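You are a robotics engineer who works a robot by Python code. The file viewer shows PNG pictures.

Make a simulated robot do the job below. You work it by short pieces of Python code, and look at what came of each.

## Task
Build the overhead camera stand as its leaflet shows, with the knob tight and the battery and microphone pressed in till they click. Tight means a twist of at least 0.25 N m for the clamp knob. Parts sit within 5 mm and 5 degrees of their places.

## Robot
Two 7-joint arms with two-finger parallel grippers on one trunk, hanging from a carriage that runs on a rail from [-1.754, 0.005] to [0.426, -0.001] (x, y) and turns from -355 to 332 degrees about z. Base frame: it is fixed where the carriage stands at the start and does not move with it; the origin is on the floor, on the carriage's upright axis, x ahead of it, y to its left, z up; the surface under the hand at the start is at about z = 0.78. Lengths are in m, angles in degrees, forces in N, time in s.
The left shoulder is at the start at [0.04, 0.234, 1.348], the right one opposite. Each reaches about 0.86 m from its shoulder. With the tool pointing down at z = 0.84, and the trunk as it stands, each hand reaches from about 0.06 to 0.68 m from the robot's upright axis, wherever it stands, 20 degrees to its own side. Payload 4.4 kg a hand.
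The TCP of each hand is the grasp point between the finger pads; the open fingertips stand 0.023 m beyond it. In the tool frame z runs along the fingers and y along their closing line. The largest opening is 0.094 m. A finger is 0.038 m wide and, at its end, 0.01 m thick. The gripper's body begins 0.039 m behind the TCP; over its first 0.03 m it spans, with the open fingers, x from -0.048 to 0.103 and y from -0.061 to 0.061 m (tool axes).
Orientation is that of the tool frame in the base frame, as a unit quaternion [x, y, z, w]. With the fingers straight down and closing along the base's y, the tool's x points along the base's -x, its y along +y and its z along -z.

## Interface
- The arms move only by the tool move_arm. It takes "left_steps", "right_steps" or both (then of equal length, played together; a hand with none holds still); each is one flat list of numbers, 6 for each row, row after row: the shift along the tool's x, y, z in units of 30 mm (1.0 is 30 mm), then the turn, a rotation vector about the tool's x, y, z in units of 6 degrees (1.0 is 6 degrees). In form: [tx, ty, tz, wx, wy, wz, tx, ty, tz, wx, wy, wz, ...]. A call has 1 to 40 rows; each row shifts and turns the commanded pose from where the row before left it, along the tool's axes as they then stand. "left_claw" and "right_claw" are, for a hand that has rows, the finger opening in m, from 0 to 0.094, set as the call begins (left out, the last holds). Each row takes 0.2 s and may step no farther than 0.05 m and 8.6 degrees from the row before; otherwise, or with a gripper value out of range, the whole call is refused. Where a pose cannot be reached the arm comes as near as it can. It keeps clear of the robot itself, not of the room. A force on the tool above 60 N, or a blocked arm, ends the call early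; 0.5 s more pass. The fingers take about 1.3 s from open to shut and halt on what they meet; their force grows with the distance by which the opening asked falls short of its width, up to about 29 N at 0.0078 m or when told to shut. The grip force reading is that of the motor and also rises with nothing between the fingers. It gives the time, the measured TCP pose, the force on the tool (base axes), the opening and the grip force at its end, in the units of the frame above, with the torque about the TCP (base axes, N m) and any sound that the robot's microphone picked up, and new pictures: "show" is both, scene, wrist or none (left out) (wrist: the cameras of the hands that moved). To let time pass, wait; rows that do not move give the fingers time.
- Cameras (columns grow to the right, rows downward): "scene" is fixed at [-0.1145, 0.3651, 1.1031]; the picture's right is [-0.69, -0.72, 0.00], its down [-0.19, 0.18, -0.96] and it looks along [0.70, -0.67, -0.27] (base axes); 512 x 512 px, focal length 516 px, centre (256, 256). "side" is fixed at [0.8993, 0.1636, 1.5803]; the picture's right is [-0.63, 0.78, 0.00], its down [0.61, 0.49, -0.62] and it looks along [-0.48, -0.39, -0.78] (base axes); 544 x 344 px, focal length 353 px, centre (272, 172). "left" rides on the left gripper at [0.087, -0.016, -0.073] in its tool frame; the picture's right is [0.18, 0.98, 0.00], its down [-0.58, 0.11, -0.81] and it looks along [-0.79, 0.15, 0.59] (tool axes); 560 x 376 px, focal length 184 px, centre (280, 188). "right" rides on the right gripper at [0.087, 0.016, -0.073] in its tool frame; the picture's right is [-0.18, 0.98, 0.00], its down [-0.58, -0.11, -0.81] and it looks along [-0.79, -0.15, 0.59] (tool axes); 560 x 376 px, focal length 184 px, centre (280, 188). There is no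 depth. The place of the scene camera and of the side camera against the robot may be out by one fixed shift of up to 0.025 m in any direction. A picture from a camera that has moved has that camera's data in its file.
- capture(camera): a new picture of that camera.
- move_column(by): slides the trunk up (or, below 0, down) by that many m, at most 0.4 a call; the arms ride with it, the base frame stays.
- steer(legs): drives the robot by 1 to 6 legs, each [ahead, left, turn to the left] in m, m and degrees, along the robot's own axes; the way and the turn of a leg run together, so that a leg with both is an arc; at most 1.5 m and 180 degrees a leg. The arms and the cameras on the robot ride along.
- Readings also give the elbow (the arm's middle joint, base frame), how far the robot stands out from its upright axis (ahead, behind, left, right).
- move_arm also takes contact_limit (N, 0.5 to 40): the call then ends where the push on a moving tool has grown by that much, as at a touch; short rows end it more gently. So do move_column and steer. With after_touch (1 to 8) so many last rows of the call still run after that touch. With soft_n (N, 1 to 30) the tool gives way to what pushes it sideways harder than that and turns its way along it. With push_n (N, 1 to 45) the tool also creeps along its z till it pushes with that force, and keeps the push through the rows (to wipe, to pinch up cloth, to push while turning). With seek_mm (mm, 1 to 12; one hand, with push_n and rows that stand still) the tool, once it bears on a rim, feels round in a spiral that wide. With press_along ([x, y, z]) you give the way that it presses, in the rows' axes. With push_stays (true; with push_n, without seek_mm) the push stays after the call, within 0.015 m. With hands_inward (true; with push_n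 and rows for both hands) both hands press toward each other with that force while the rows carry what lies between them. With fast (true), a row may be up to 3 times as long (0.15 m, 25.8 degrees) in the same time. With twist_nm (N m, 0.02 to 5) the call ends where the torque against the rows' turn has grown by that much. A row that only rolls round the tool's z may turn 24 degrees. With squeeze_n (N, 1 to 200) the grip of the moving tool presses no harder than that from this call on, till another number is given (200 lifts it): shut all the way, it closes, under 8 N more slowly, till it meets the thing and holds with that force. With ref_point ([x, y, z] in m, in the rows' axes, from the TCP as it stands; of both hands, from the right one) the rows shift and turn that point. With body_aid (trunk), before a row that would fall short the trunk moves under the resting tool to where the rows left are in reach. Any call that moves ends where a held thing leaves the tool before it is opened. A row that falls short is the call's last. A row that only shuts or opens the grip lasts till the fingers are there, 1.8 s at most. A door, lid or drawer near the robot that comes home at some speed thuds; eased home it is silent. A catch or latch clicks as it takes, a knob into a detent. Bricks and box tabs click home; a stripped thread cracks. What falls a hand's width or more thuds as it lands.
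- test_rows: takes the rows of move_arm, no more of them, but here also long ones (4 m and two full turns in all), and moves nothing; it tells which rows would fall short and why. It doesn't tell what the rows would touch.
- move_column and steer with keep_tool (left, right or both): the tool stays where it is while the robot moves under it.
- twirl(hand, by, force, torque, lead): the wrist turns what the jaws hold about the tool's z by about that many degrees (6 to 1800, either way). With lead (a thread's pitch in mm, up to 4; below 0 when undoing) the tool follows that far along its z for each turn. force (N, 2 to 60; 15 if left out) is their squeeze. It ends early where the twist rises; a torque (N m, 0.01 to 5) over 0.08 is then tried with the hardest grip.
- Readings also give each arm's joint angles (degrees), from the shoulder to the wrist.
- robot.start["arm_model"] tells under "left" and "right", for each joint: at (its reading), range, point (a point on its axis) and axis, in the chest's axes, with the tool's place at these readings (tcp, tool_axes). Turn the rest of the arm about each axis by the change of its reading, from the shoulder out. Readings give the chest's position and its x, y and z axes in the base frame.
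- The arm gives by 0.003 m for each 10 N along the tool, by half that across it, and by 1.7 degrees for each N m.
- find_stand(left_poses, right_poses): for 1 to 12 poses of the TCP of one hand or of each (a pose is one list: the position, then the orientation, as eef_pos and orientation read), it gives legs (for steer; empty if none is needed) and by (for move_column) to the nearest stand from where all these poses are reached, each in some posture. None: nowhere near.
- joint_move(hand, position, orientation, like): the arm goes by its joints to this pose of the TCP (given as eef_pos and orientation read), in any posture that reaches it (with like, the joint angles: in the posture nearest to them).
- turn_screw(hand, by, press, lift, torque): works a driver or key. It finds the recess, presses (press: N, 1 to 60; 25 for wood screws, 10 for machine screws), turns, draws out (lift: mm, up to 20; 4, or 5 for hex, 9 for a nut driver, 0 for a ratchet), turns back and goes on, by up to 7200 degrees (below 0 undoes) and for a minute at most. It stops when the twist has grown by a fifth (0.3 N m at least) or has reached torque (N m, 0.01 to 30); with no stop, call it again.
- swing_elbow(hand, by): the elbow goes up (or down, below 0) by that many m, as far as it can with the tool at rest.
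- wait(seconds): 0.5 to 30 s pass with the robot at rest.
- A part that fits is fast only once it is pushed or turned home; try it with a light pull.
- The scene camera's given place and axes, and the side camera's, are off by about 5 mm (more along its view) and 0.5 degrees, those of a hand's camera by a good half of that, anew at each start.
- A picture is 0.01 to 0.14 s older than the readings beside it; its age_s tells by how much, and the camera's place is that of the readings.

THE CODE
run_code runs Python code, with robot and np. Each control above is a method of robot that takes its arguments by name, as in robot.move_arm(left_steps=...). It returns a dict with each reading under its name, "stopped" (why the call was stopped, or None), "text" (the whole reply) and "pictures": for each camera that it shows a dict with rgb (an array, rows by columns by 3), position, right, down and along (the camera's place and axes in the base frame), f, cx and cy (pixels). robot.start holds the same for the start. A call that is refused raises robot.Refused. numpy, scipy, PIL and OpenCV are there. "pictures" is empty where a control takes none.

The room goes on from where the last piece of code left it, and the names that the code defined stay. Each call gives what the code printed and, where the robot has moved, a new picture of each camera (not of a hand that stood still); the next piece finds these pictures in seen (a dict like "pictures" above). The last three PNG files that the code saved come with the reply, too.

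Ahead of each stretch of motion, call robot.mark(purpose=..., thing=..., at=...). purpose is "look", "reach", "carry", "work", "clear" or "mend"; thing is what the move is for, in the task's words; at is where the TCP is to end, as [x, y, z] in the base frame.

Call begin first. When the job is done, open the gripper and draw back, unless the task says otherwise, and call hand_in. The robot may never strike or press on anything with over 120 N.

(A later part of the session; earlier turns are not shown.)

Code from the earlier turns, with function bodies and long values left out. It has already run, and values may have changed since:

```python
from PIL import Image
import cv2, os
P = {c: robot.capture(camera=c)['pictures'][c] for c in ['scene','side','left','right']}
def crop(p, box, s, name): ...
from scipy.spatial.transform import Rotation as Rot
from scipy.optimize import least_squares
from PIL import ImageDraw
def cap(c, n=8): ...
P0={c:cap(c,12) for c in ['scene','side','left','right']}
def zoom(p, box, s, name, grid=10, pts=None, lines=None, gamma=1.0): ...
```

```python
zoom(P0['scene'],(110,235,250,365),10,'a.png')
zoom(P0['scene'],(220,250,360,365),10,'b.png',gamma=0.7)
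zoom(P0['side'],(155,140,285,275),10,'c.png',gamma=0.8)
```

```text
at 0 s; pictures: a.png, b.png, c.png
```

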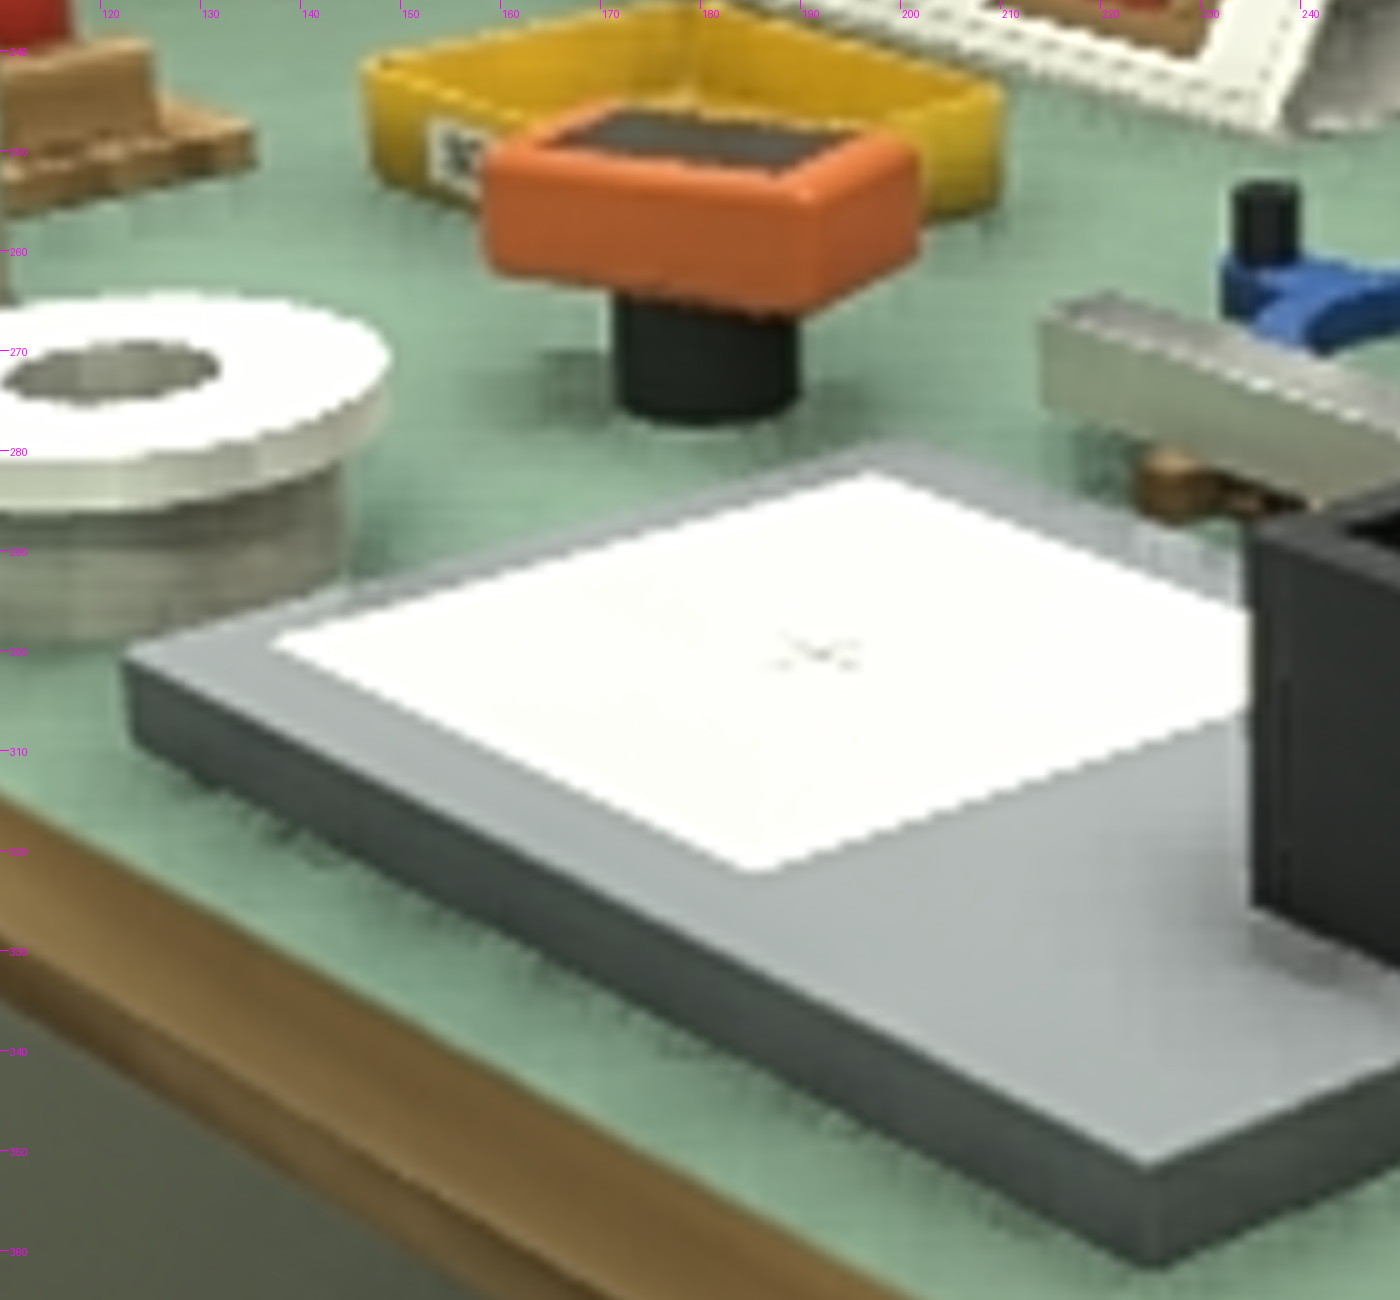

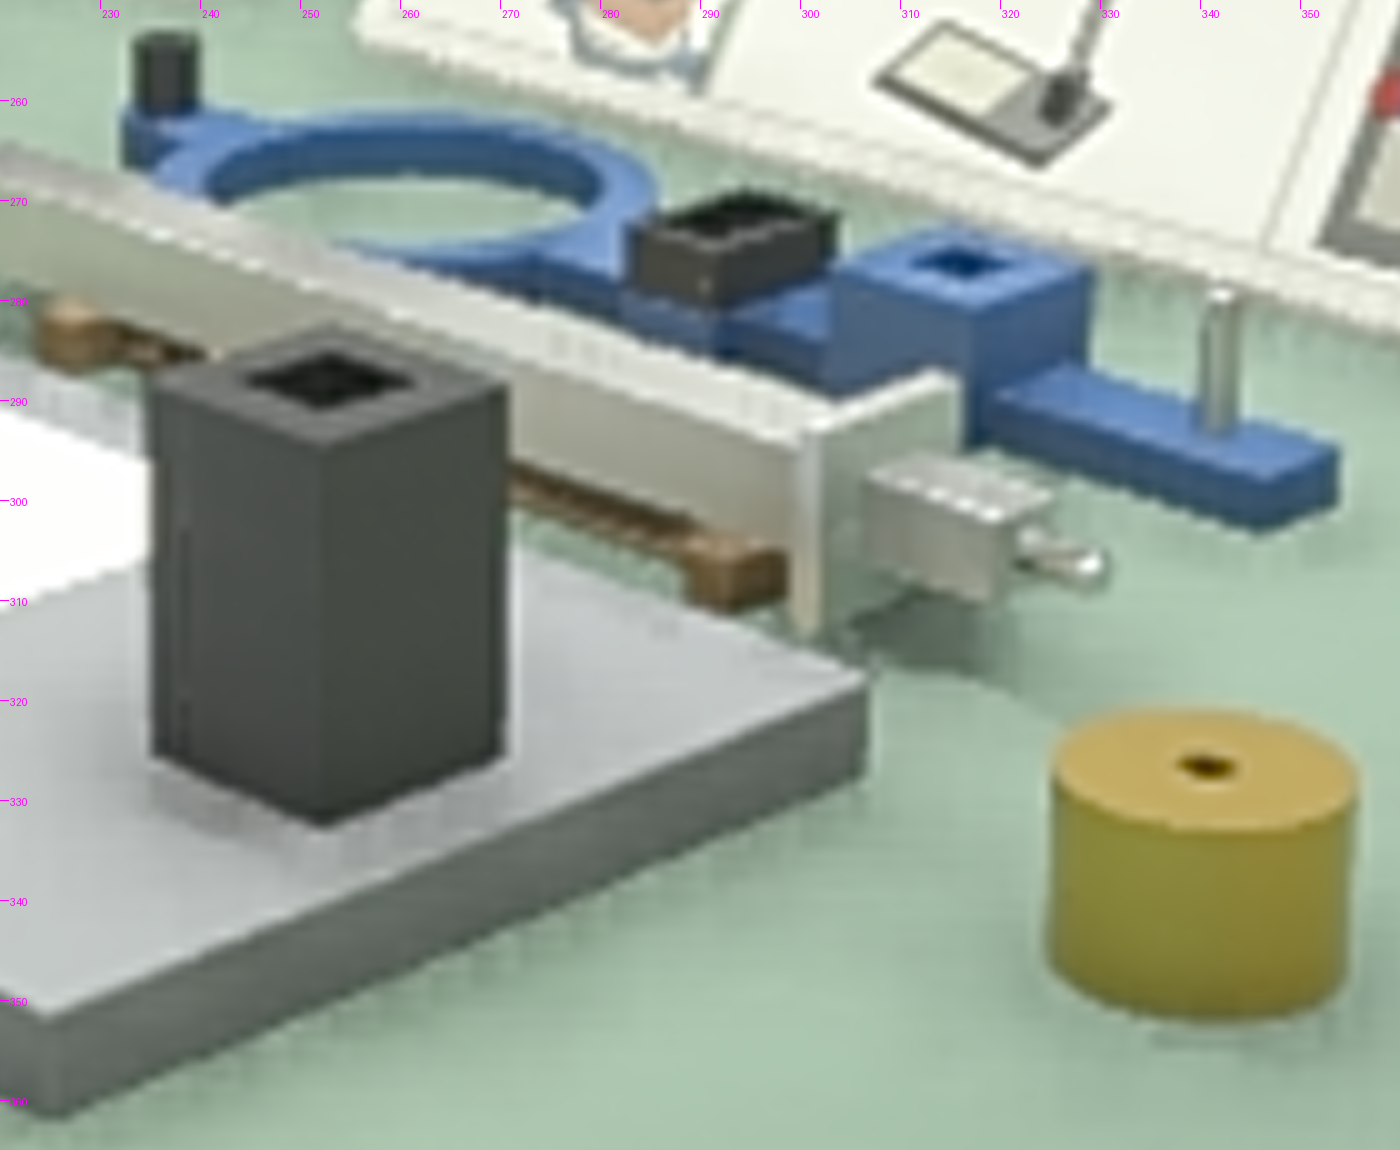

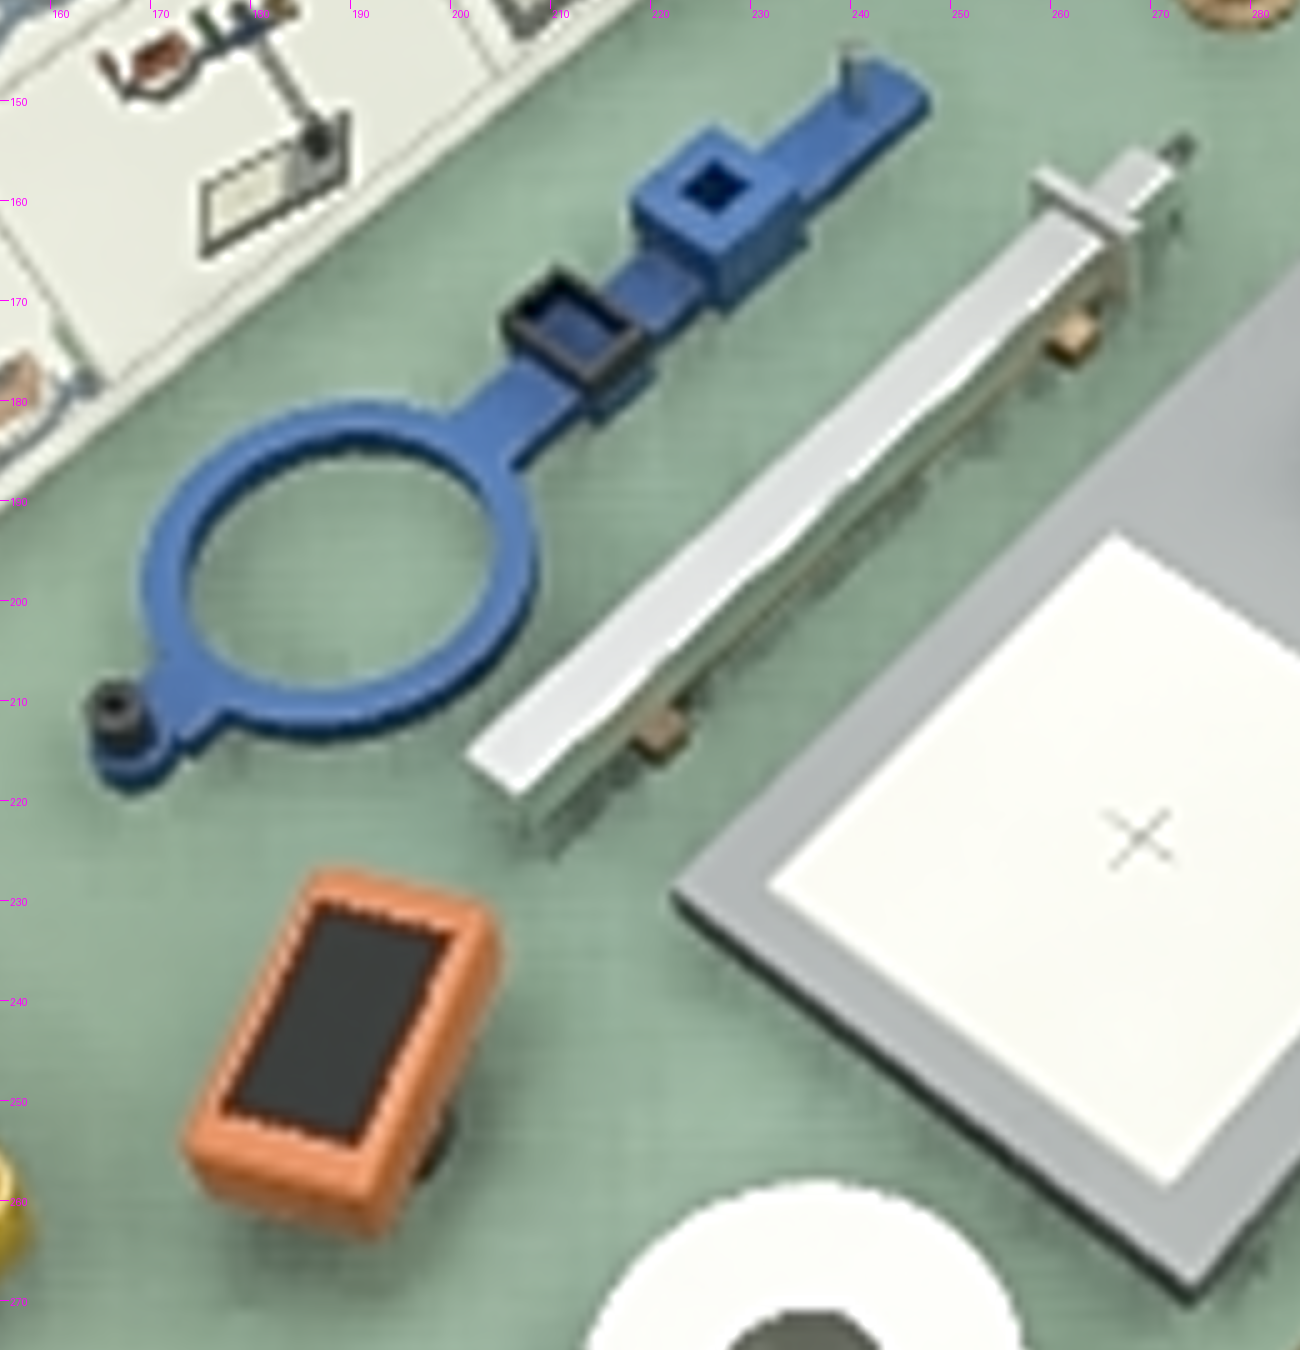

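```python
zoom(P0['scene'],(110,50,255,175),9,'a.png',gamma=0.6)
zoom(P0['scene'],(330,45,435,145),11,'b.png',gamma=0.6)
zoom(P0['side'],(295,95,385,185),12,'c.png',gamma=0.6)
```

```text
at 0 s; pictures: a.png, b.png, c.png
```

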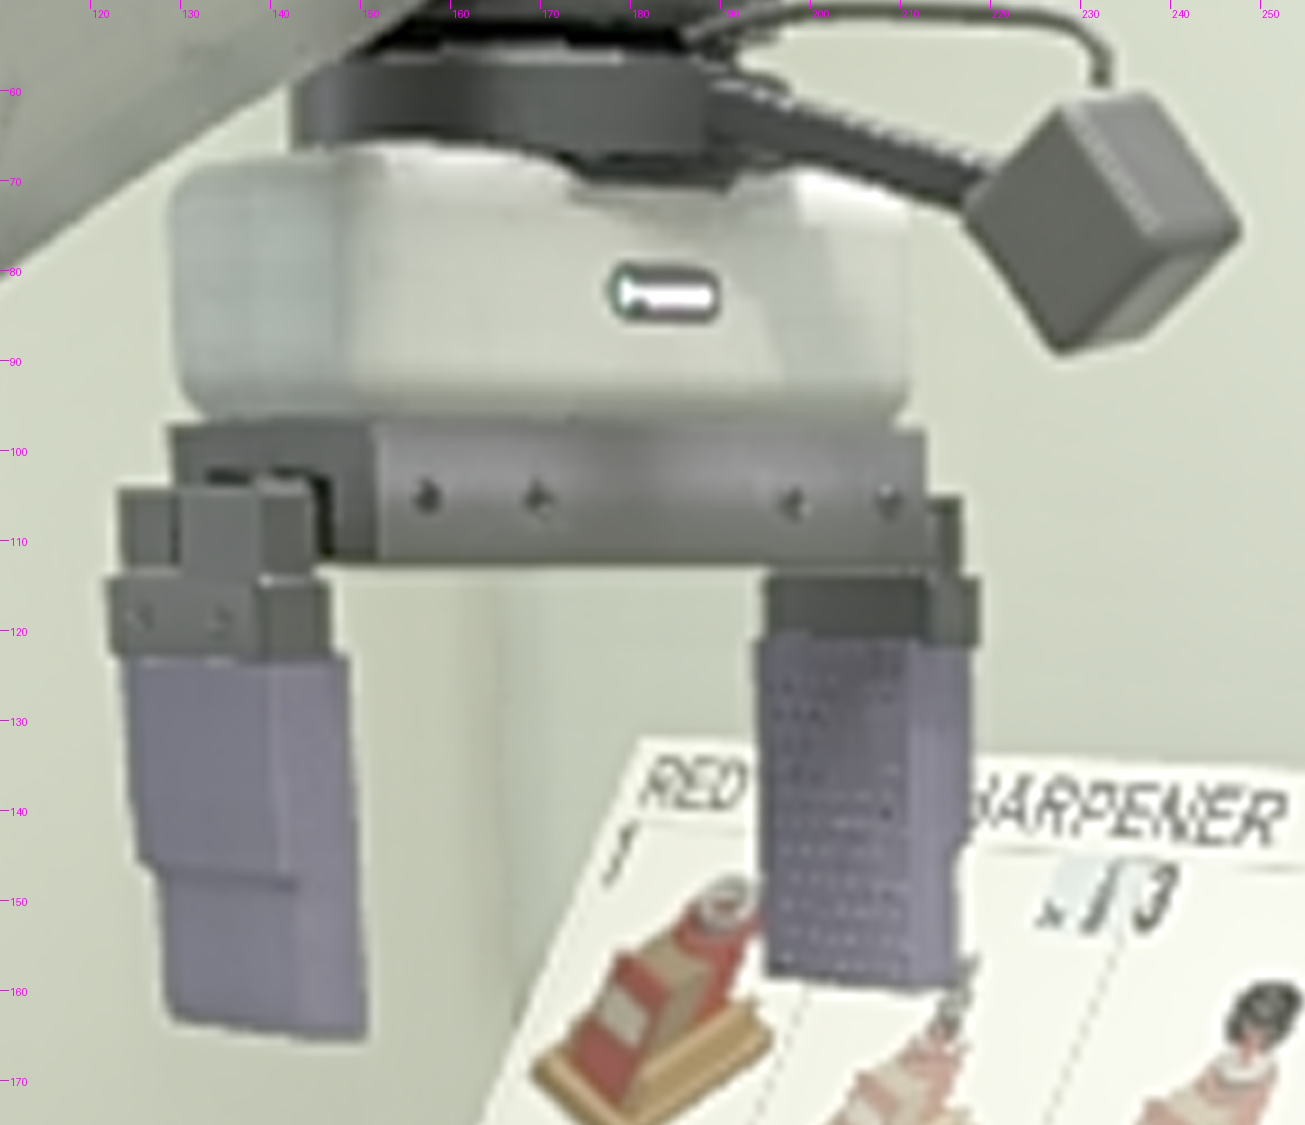

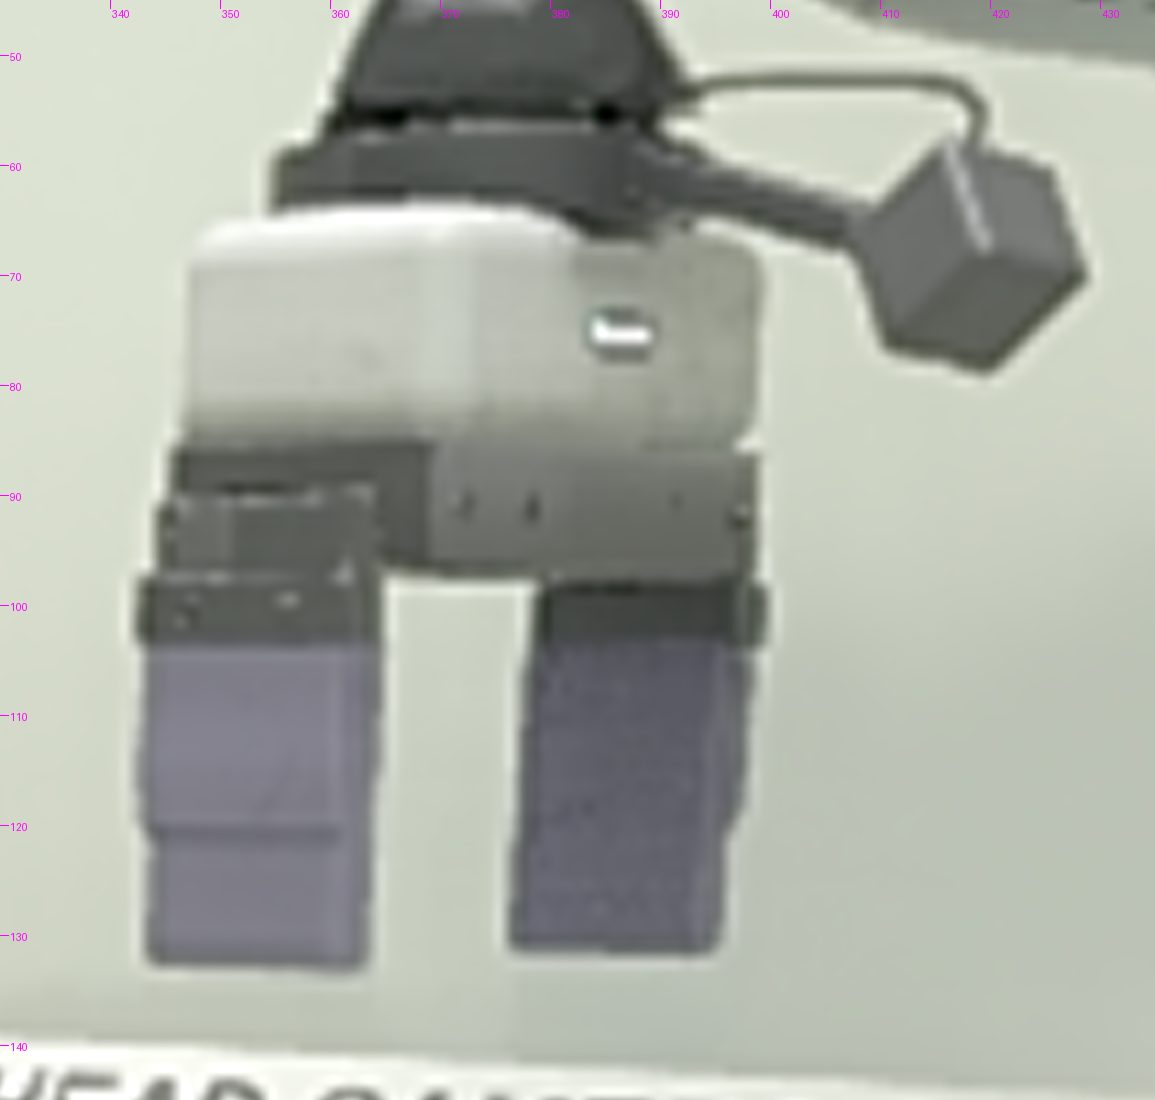

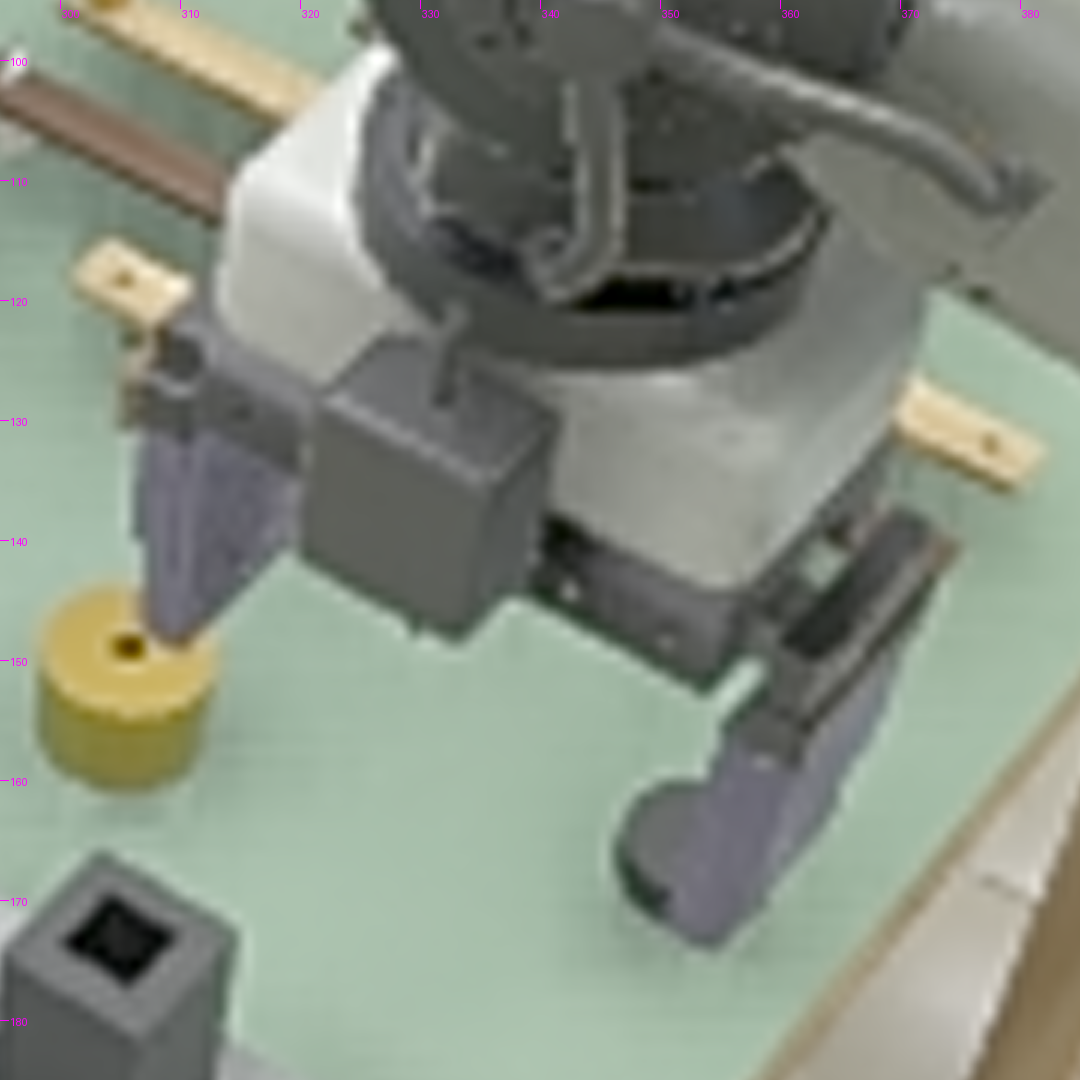

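```python
zoom(P0['left'],(130,105,440,285),5,'a.png',gamma=0.6)
zoom(P0['right'],(130,105,440,285),5,'b.png',gamma=0.6)
zoom(P0['side'],(150,0,300,135),9,'c.png',gamma=0.7)
```

```text
at 0 s; pictures: a.png, b.png, c.png
```

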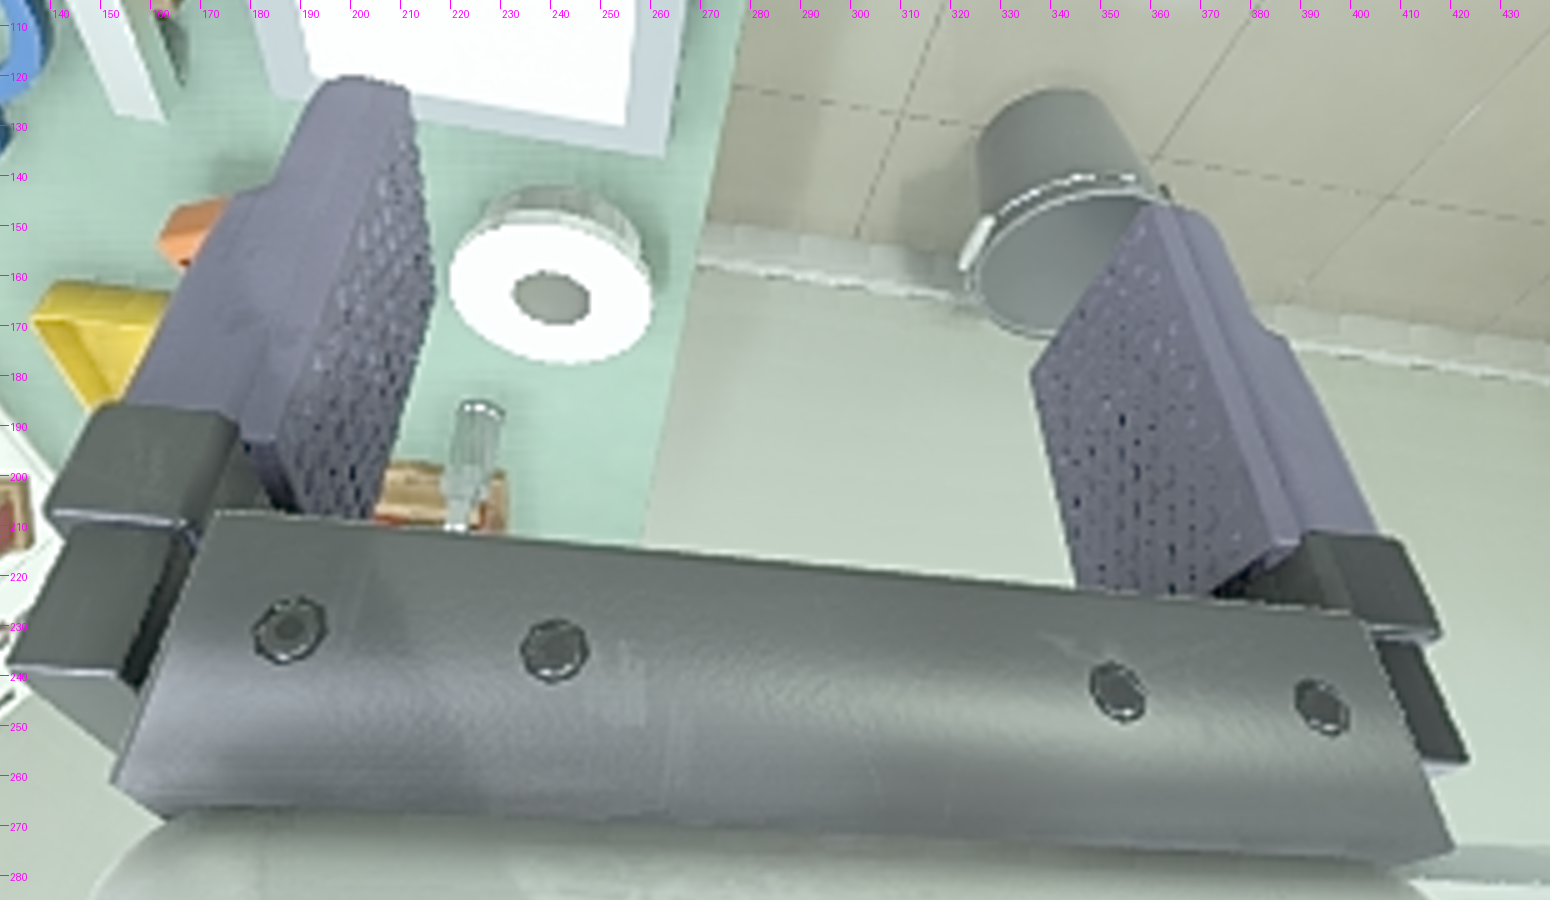

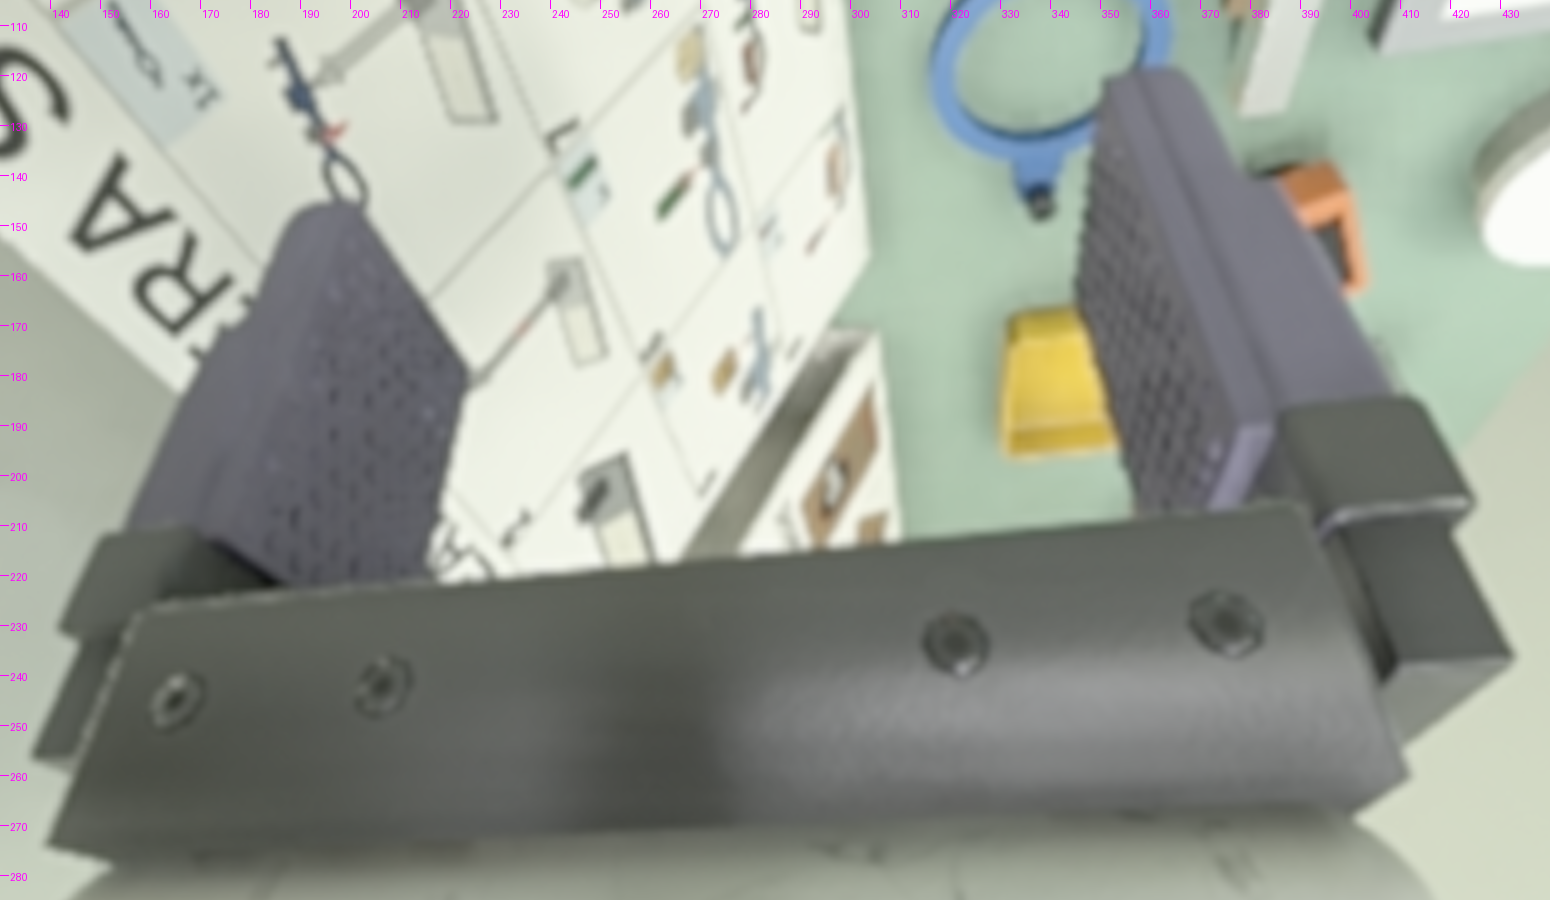

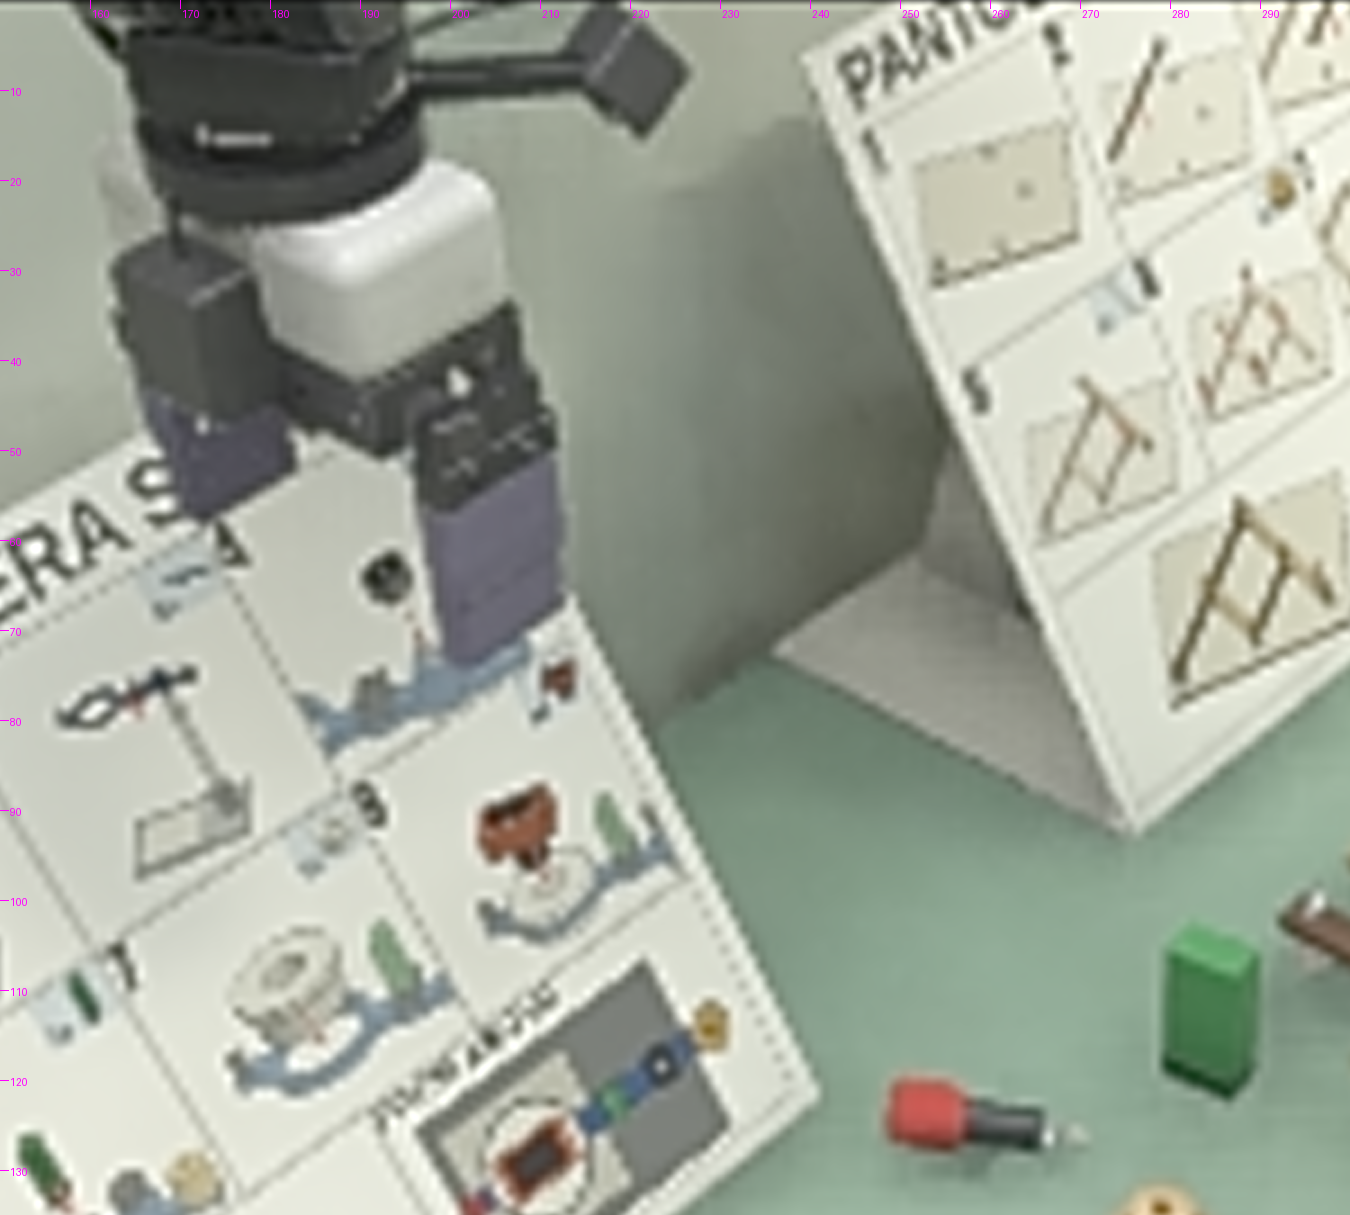

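```python
S=robot.start
def pose(r,h): return np.array(r[h+'_eef_pos'],float), Rot.from_quat(r[h+'_orientation']).as_matrix()
VIEWS={}
def addview(name,p,cam,r=None):
    v=dict(p); v['cam']=cam
    Rc=np.stack([p['right'],p['down'],p['along']],1); U,_,Vt=np.linalg.svd(Rc); v['Rc']=U@Vt
    if r is not None: v['L']=pose(r,'left'); v['R']=pose(r,'right')
    VIEWS[name]=v; return v
for c in P0: addview(c+'0',P0[c],c,S)
CAL={c:np.zeros(6) for c in P0}   # shift in camera axes, rotvec in camera axes
def campose(v,cal=None):
    k=(cal or CAL)[v['cam']]
    return v['position']+v['Rc']@k[:3], v['Rc']@Rot.from_rotvec(k[3:]).as_matrix()
def proj(v,X,cal=None):
    if isinstance(v,str): v=VIEWS[v]
    c,R=campose(v,cal); q=(np.asarray(X,float)-c)@R
    return np.stack([v['cx']+v['f']*q[...,0]/q[...,2], v['cy']+v['f']*q[...,1]/q[...,2]],-1)
def ray(v,uv):
    if isinstance(v,str): v=VIEWS[v]
    c,R=campose(v); d=R@np.array([(uv[0]-v['cx'])/v['f'],(uv[1]-v['cy'])/v['f'],1]); return c,d/np.linalg.norm(d)
def onz(v,uv,z):
    c,d=ray(v,uv); return c+d*(z-c[2])/d[2]
def tri(obs):
    A=np.zeros((3,3)); b=np.zeros(3)
    for v,uv in obs.items():
        c,d=ray(v,uv); M=np.eye(3)-np.outer(d,d); A+=M; b+=M@c
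    X=np.linalg.solve(A,b)
    r=least_squares(lambda X: np.concatenate([proj(v,X)-uv for v,uv in obs.items()]),X)
    return r.x, np.round(r.fun,1)
OBS={
'pA':dict(left0=(175,39.2),right0=(455.2,25.8),side0=(266.6,193.2)),
'pB':dict(left0=(261.4,58.2),side0=(305.6,219.4),scene0=(185.5,322.5)),
'pC':dict(left0=(254.8,130.2),right0=(488.4,97.6),side0=(271.7,258.8),scene0=(136.8,299.3)),
'pD':dict(right0=(418,109.2),side0=(231.6,228.4),scene0=(197.2,282.1)),
'cross':dict(left0=(222.6,93.2),right0=(474.2,66.4),side0=(269,223.8),scene0=(191.8,300.3)),
'bA':dict(side0=(287,164.8),scene0=(306.8,317.8)),
'bB':dict(side0=(336,194.9),scene0=(225,351.5)),
'bC':dict(left0=(262.8,136.4),side0=(274,268.6),scene0=(122,300.5)),
'bD':dict(left0=(185.2,124.4),right0=(405.8,115.8),side0=(222,228.8),scene0=(199.5,278.7)),
'colE-':dict(left0=(153,127.6),right0=(377.6,128.4),side0=(201.6,215.5),scene0=(221,264.3)),
'colE+':dict(left0=(163.2,129.4),right0=(387.2,127.4),side0=(206.7,219.6),scene0=(214,266.5)),
'micS':dict(left0=(121.4,136.6),right0=(338.4,147),side0=(166.4,210.4),scene0=(236.6,253.8)),
'ring':dict(left0=(240.2,164.6),right0=(452,142.4),scene0=(121.1,272.3)),
'hub':dict(right0=(349.6,40.4),side0=(226.4,158.6),scene0=(316.2,276.3)),
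'hubA':dict(right0=(338.2,28.6),side0=(226.2,152.7),scene0=(329.3,276.7)),
'hubB':dict(right0=(363,23.2),side0=(234.9,158.8),scene0=(317.3,280.7)),
'hubC':dict(right0=(359.6,52),side0=(226.7,165.6),left0=(59.6,19.2)),
'hubD':dict(right0=(337,56),side0=(218,159.7)),
'bsA':dict(left0=(47.8,38.2),right0=(334.6,72.4),side0=(211,166.3)),
'bsB':dict(left0=(77.2,43.8),right0=(355.6,68.6),side0=(219.7,173)),
'bsC':dict(left0=(86.6,61.6),right0=(354,83.4),side0=(213.8,177.8)),
'bsD':dict(left0=(60,57.2),right0=(334.4,86.4),side0=(205,171.5)),
'sock':dict(side0=(304.9,173.2),scene0=(252.8,288.1)),
'cw':dict(side0=(305.8,148.8),scene0=(340.7,326.6)),
'pin':dict(side0=(239.6,145.2),scene0=(342.2,279)),
'stud':dict(side0=(273.5,154.6),scene0=(329.5,306.7)),
'scA':dict(side0=(186.6,229.9),scene0=(196.8,248.5)),
'scB':dict(side0=(200.5,233.4),scene0=(187.8,252.7)),
'scC':dict(side0=(190.8,254.7),scene0=(164,249.5)),
'scD':dict(side0=(177,251),scene0=(172.2,245.8)),
'leafBL':dict(left0=(91.8,137.6),side0=(135.5,206),scene0=(255.2,254),right0=(304.2,156.4)),
}
# points on the grippers: (view, hand, key, uv, sigma)
G=[('left0','L','f+-',(211.6,122.6),1),('left0','L','f--',(217,163),1.5),('left0','L','f++',(360,145.6),1),('left0','L','f-+',(336,179.4),1),
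('right0','R','f+-',(200.4,145),1),('right0','R','f--',(224.4,179),1),('right0','R','f++',(350.8,121),1),('right0','R','f-+',(345,162),1.5),
('left0','L','s0',(187.8,231),.4),('left0','L','s1',(240.8,235),.4),('left0','L','s2',(353.4,243.2),.4),('left0','L','s3',(394.4,246.4),.4),
('right0','R','s0',(165.6,244.8),.4),('right0','R','s1',(206.6,242),.4),('right0','R','s2',(321,233.6),.4),('right0','R','s3',(375.2,229.6),.4),
('scene0','L','s3',(157.6,105.2),.5),('scene0','L','s2',(169.9,105.2),.5),('scene0','L','s1',(198.1,105.8),.5),('scene0','L','s0',(208.8,105.8),.5),
('scene0','R','s3',(372.3,90.9),.7),('scene0','R','s2',(378.4,91.2),.7),('scene0','R','s1',(391.6,91.2),.7),('scene0','R','s0',(397.1,91.8),.7),
('scene0','L','f--',(195,158.6),.7),('scene0','L','f+-',(211.3,160),.7),('scene0','L','f++',(150.9,165.6),.7),('scene0','R','f--',(376.4,131.4),.7),('scene0','R','f++',(363.6,133.4),.7),
('side0','L','f--',(310.4,149),1),('side0','L','f-+',(350.7,172.1),1),('side0','R','f--',(172.2,58),1),('side0','R','f+-',(183,52),1)]
def gpt(key,g):
    if key[0]=='f': return np.array([g[0]*(1 if key[1]=='+' else -1),0.0469*(1 if key[2]=='+' else -1),g[1]])
    i=int(key[1]); return np.array([g[2],[-g[3],-g[4],g[4],g[3]][i],g[5]])
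cams=['scene','side','left','right']
PT={}
FLAT=[['pA','pB','pC','pD','cross'],['bA','bB','bC','bD']]
def BA(verbose=True):
    global CAL,gpar
    names=list(OBS)
    x0=np.concatenate([np.concatenate([CAL[c] for c in cams]),[.019,.023,.024,.04,.022,-.05],np.concatenate([tri(OBS[n])[0] for n in names])])
    def res(x):
        cal={c:x[6*i:6*i+6] for i,c in enumerate(cams)}; g=x[24:30]; X=x[30:].reshape(-1,3); out=[]
        CP={k:campose(v,cal) for k,v in VIEWS.items()}
        def pj(k,X):
            v=VIEWS[k]; c,R=CP[k]; q=(X-c)@R; return np.array([v['cx']+v['f']*q[0]/q[2],v['cy']+v['f']*q[1]/q[2]])
        for n,Xn in zip(names,X):
            for v,uv in OBS[n].items(): out.append((pj(v,Xn)-uv)/0.4)
        for v,h,k,uv,s in G:
            p,R=VIEWS[v][h]; out.append((pj(v,p+R@gpt(k,g))-uv)/s)
        for c in cams:
            out.append(cal[c][:3]/(0.015 if c in('scene','side') else 0.003)); out.append(cal[c][3:]/np.radians(0.5 if c in('scene','side') else 0.3))
        out.append([(g[0]-.019)/.001,(g[1]-.023)/.0007])
        for F in FLAT:
            z=np.array([X[names.index(n)][2] for n in F]); out.append((z-z.mean())/0.0003)
        return np.concatenate(out)
    r=least_squares(res,x0,x_scale=0.001,loss='soft_l1',f_scale=2)
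    CAL={c:r.x[6*i:6*i+6] for i,c in enumerate(cams)}; gpar=r.x[24:30]
    for n,X in zip(names,r.x[30:].reshape(-1,3)): PT[n]=X
    print('rms',np.sqrt(np.mean(r.fun**2)),'g',gpar)
    for c in cams: print(c,CAL[c][:3]*1000,np.degrees(CAL[c][3:]))
    if verbose:
        for n in names: print(n,PT[n],np.round(np.concatenate([proj(v,PT[n])-uv for v,uv in OBS[n].items()]),1))
        print([ (v,k,np.round(proj(v,VIEWS[v][h][0]+VIEWS[v][h][1]@gpt(k,gpar))-uv,1).tolist()) for v,h,k,uv,s in G])
BA()
for h,k in(('left','L'),('right','R')):
    v=VIEWS[h+'0']; p,R=v[k]; print(h,R.T@(v['position']-p)); print(R.T@v['Rc'])
print(robot.capture(camera='left')['text'])
```

```text
rms 0.5239422260126083 g [ 0.0179  0.0227  0.0256  0.0388  0.0213 -0.0473]
scene [ -4.8321  -0.9993 -11.0415] [-0.376   0.3339 -0.1168]
side [ 9.8561  0.2954 -0.5025] [ 0.0716 -0.1059  0.0168]
left [-1.0236 -4.2912 -1.5941] [-0.1258 -0.2825 -0.3843]
right [ 2.0996 -2.8929  1.2708] [-0.1423 -0.1439  0.1426]
pA [ 0.4765 -0.1839  0.797 ] [-0.2  0.   0.2  0.  -0.1  0.2]
pB [ 0.4767 -0.0542  0.797 ] [-0.  -0.   0.   0.  -0.  -0.1]
pC [ 0.6149 -0.0543  0.7971] [ 0.1 -0.2 -0.2 -0.   0.1 -0.  -0.1 -0.2]
pD [ 0.6153 -0.1844  0.7971] [-0.  -0.2 -0.2  0.2  0.   0.1]
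cross [ 0.5456 -0.1189  0.797 ] [-0.  -0.   0.1  0.1  0.1  0.1  0.1  0. ]
bA [ 0.3619 -0.2022  0.796 ] [-0.2  0.  -0.   0.3]
bB [ 0.3625 -0.0347  0.7959] [ 0.  0.  0. -0.]
bC [ 0.6301 -0.0351  0.7958] [ 0.   0.1  0.1 -0.   0.1 -0.2]
bD [ 0.6301 -0.2026  0.7958] [-0.   0.1  0.2  0.4  0.1  0.1  0.5  0.2]
colE- [ 0.6397 -0.264   0.8103] [ 0.1  0.1  0.1 -0.2 -0.3 -0.1  0.1  0.1]
colE+ [ 0.6399 -0.2444  0.8104] [-0.1 -0.1 -0.3 -0.4  0.  -0.1 -0.6 -0.3]
micS [ 0.6841 -0.3466  0.8063] [-0.3  0.7  0.1  0.1  0.3  0.1  0.2  0.5]
ring [ 0.7108 -0.0818  0.8167] [0.2 0.  0.  0.2 0.2 0.1]
hub [ 0.461  -0.3449  0.8093] [-0.1 -0.   0.1  0.1  0.  -0.1]
hubA [ 0.4436 -0.3628  0.8081] [ 0.2  0.2  0.  -0.1  0.2  0.2]
hubB [ 0.444  -0.3274  0.8082] [ 0.   0.2  0.2 -0.4 -0.   0.2]
hubC [ 0.4789 -0.3273  0.8088] [-0.1 -0.8  0.  -0.1 -0.1  0.6]
hubD [ 0.479  -0.3627  0.8085] [ 0.1 -0.1 -0.2  0. ]
bsA [ 0.5069 -0.3641  0.8036] [ 0.  -0.5  0.2  0.5 -0.3  0.1]
bsB [ 0.5077 -0.3278  0.8021] [-0.  -0.2  0.   0.3  0.1  0.2]
bsC [ 0.5313 -0.328   0.804 ] [-0.1  0.2  0.  -0.3 -0.1  0.1]
bsD [ 0.5309 -0.3636  0.8049] [ 0.1 -0.4  0.1  0.4 -0.2 -0.2]
sock [ 0.3964 -0.1188  0.8569] [ 0.   0.1  0.1 -0. ]
cw [ 0.2874 -0.189   0.8092] [ 0.   0.1  0.  -0. ]
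pin [ 0.4028 -0.3462  0.8173] [-0.  -0.2 -0.1  0.1]
stud [ 0.3585 -0.2541  0.8018] [-0.1 -0.2 -0.1  0.1]
scA [ 0.6979 -0.2488  0.8345] [-0.  -0.1 -0.1  0. ]
scB [ 0.684  -0.2156  0.8348] [ 0.  0.  0. -0.]
scC [ 0.7356 -0.1941  0.835 ] [-0.1 -0.3 -0.2  0.1]
scD [ 0.7495 -0.2246  0.835 ] [ 0.   0.1  0.1 -0. ]
leafBL [ 0.7207 -0.4369  0.7837] [ 0.2  0.   0.2  0.1 -0.2 -0.6 -0.8 -0.4]
[('left0', 'f+-', [0.6, -0.3]), ('left0', 'f--', [0.5, 0.9]), ('left0', 'f++', [-0.9, 0.1]), ('left0', 'f-+', [0.0, -0.3]), ('right0', 'f+-', [0.9, -0.7]), ('right0', 'f--', [0.1, -0.8]), ('right0', 'f++', [-1.4, -0.7]), ('right0', 'f-+', [-1.1, 0.7]), ('left0', 's0', [-0.0, -0.1]), ('left0', 's1', [-0.0, -0.1]), ('left0', 's2', [0.1, 0.2]), ('left0', 's3', [-0.0, 0.0]), ('right0', 's0', [-0.2, 0.5]), ('right0', 's1', [0.2, 0.1]), ('right0', 's2', [0.1, -0.1]), ('right0', 's3', [-0.1, -0.2]), ('scene0', 's3', [0.1, 0.2]), ('scene0', 's2', [0.1, 0.3]), ('scene0', 's1', [-0.2, -0.1]), ('scene0', 's0', [-0.2, -0.0]), ('scene0', 's3', [0.3, -0.1]), ('scene0', 's2', [-0.1, -0.1]), ('scene0', 's1', [-0.0, 0.4]), ('scene0', 's0', [-0.3, 0.0]), ('scene0', 'f--', [-0.4, -0.4]), ('scene0', 'f+-', [-0.4, -0.0]), ('scene0', 'f++', [0.6, -0.7]), ('scene0', 'f--', [-0.1, -0.7]), ('scene0', 'f++', [0.1, -0.6]), ('side0', 'f--', [0.5, 0.2]), ('side0', 'f-+', [-0.2, -0.5]), ('side0', 'f--', [0.4, 0.4]), ('side0', 'f+-', [0.4, -0.1])]
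left [ 0.085  -0.0172 -0.0744]
[[ 0.1836 -0.5819 -0.7922]
 [ 0.983   0.1069  0.1492]
 [-0.0021 -0.8062  0.5917]]
right [ 0.0871  0.0163 -0.075 ]
[[-0.1828 -0.5816 -0.7927]
 [ 0.9831 -0.1116 -0.1449]
 [-0.0042 -0.8058  0.5921]]
taken
at 0 s; pictures: none, as the robot has not moved
```

```python
zoom(P0['scene'],(390,280,470,345),18,'a.png',gamma=0.7,grid=5)
zoom(P0['side'],(240,95,300,150),22,'b.png',gamma=0.7,grid=5)
zoom(P0['scene'],(270,355,330,405),22,'c.png',gamma=0.5,grid=5)
def vert(v,uv,xy):
    r=least_squares(lambda z: proj(v,[xy[0],xy[1],z[0]])-uv,[0.8]); return r.x[0],np.round(r.fun,1)
print('plate bottom',vert('scene0',(225.3,362.2),PT['bB']),vert('scene0',(306.7,327.3),PT['bA']),vert('scene0',(123,309.3),PT['bC']))
for n,o in dict(
 sA=dict(side0=(303.6,165.8),scene0=(253.5,282.7)), sB=dict(side0=(315,172.8),scene0=(252.2,294.5)), 
 ).items(): print(n,tri(o))
for uv in [(234.3,288.5),(252.2,294.5),(271,288.6),(253.5,282.7),(243.8,288.2),(252.3,291.3),(262,288.2),(253,285.1)]: print('sock',onz('scene0',uv,.8569))
for uv in [(303.6,165.8),(315,172.8),(306.3,181.2),(295,174.2),(304.4,169.2),(309.8,173.1),(305.5,177.4),(300,173.5)]: print('sock side',onz('side0',uv,.8569))
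print('flange',tri(dict(scene0=(302,293),side0=(269.2,162.2))),tri(dict(scene0=(315.8,287.5),side0=(259.5,156.3))),tri(dict(scene0=(299.6,292.7),side0=(267.7,163.8))))
print('spigot',tri(dict(scene0=(320,302.3),side0=(272.6,157))),tri(dict(scene0=(325.8,298.8),side0=(268.7,154.5))))
```

```text
plate bottom (np.float64(0.7799768001178828), array([-0.1,  0. ])) (np.float64(0.7805434814720591), array([-0.2, -0. ])) (np.float64(0.7793570812246384), array([-0.3,  0. ]))
sA (array([ 0.3942, -0.1217,  0.8672]), array([ 1.2,  4. ,  1.9, -1.4]))
sB (array([ 0.378 , -0.0997,  0.8565]), array([-0. , -0.1, -0.1,  0. ]))
sock [ 0.4136 -0.0978  0.8569]
sock [ 0.3772 -0.0991  0.8569]
sock [ 0.3764 -0.1363  0.8569]
sock [ 0.4133 -0.1363  0.8569]
sock [ 0.405  -0.1087  0.8569]
sock [ 0.3868 -0.1084  0.8569]
sock [ 0.3867 -0.128   0.8569]
sock [ 0.4058 -0.1281  0.8569]
sock side [ 0.3779 -0.1363  0.8569]
sock side [ 0.3786 -0.0993  0.8569]
sock side [ 0.4152 -0.1011  0.8569]
sock side [ 0.4149 -0.1373  0.8569]
sock side [ 0.386  -0.1279  0.8569]
sock side [ 0.3879 -0.1093  0.8569]
sock side [ 0.4064 -0.1098  0.8569]
sock side [ 0.4049 -0.1285  0.8569]
flange (array([ 0.4011, -0.2353,  0.8191]), array([ 0.1, -0.1,  0. ,  0.1])) (array([ 0.4014, -0.2708,  0.8199]), array([-0.,  0., -0., -0.])) (array([ 0.4071, -0.236 ,  0.8178]), array([-0.,  0., -0., -0.]))
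spigot (array([ 0.372 , -0.2465,  0.8078]), array([-0.,  0., -0., -0.])) (array([ 0.3722, -0.2611,  0.8098]), array([-0.1,  0.1, -0.1, -0.3]))
at 0 s; pictures: a.png, b.png, c.png
```

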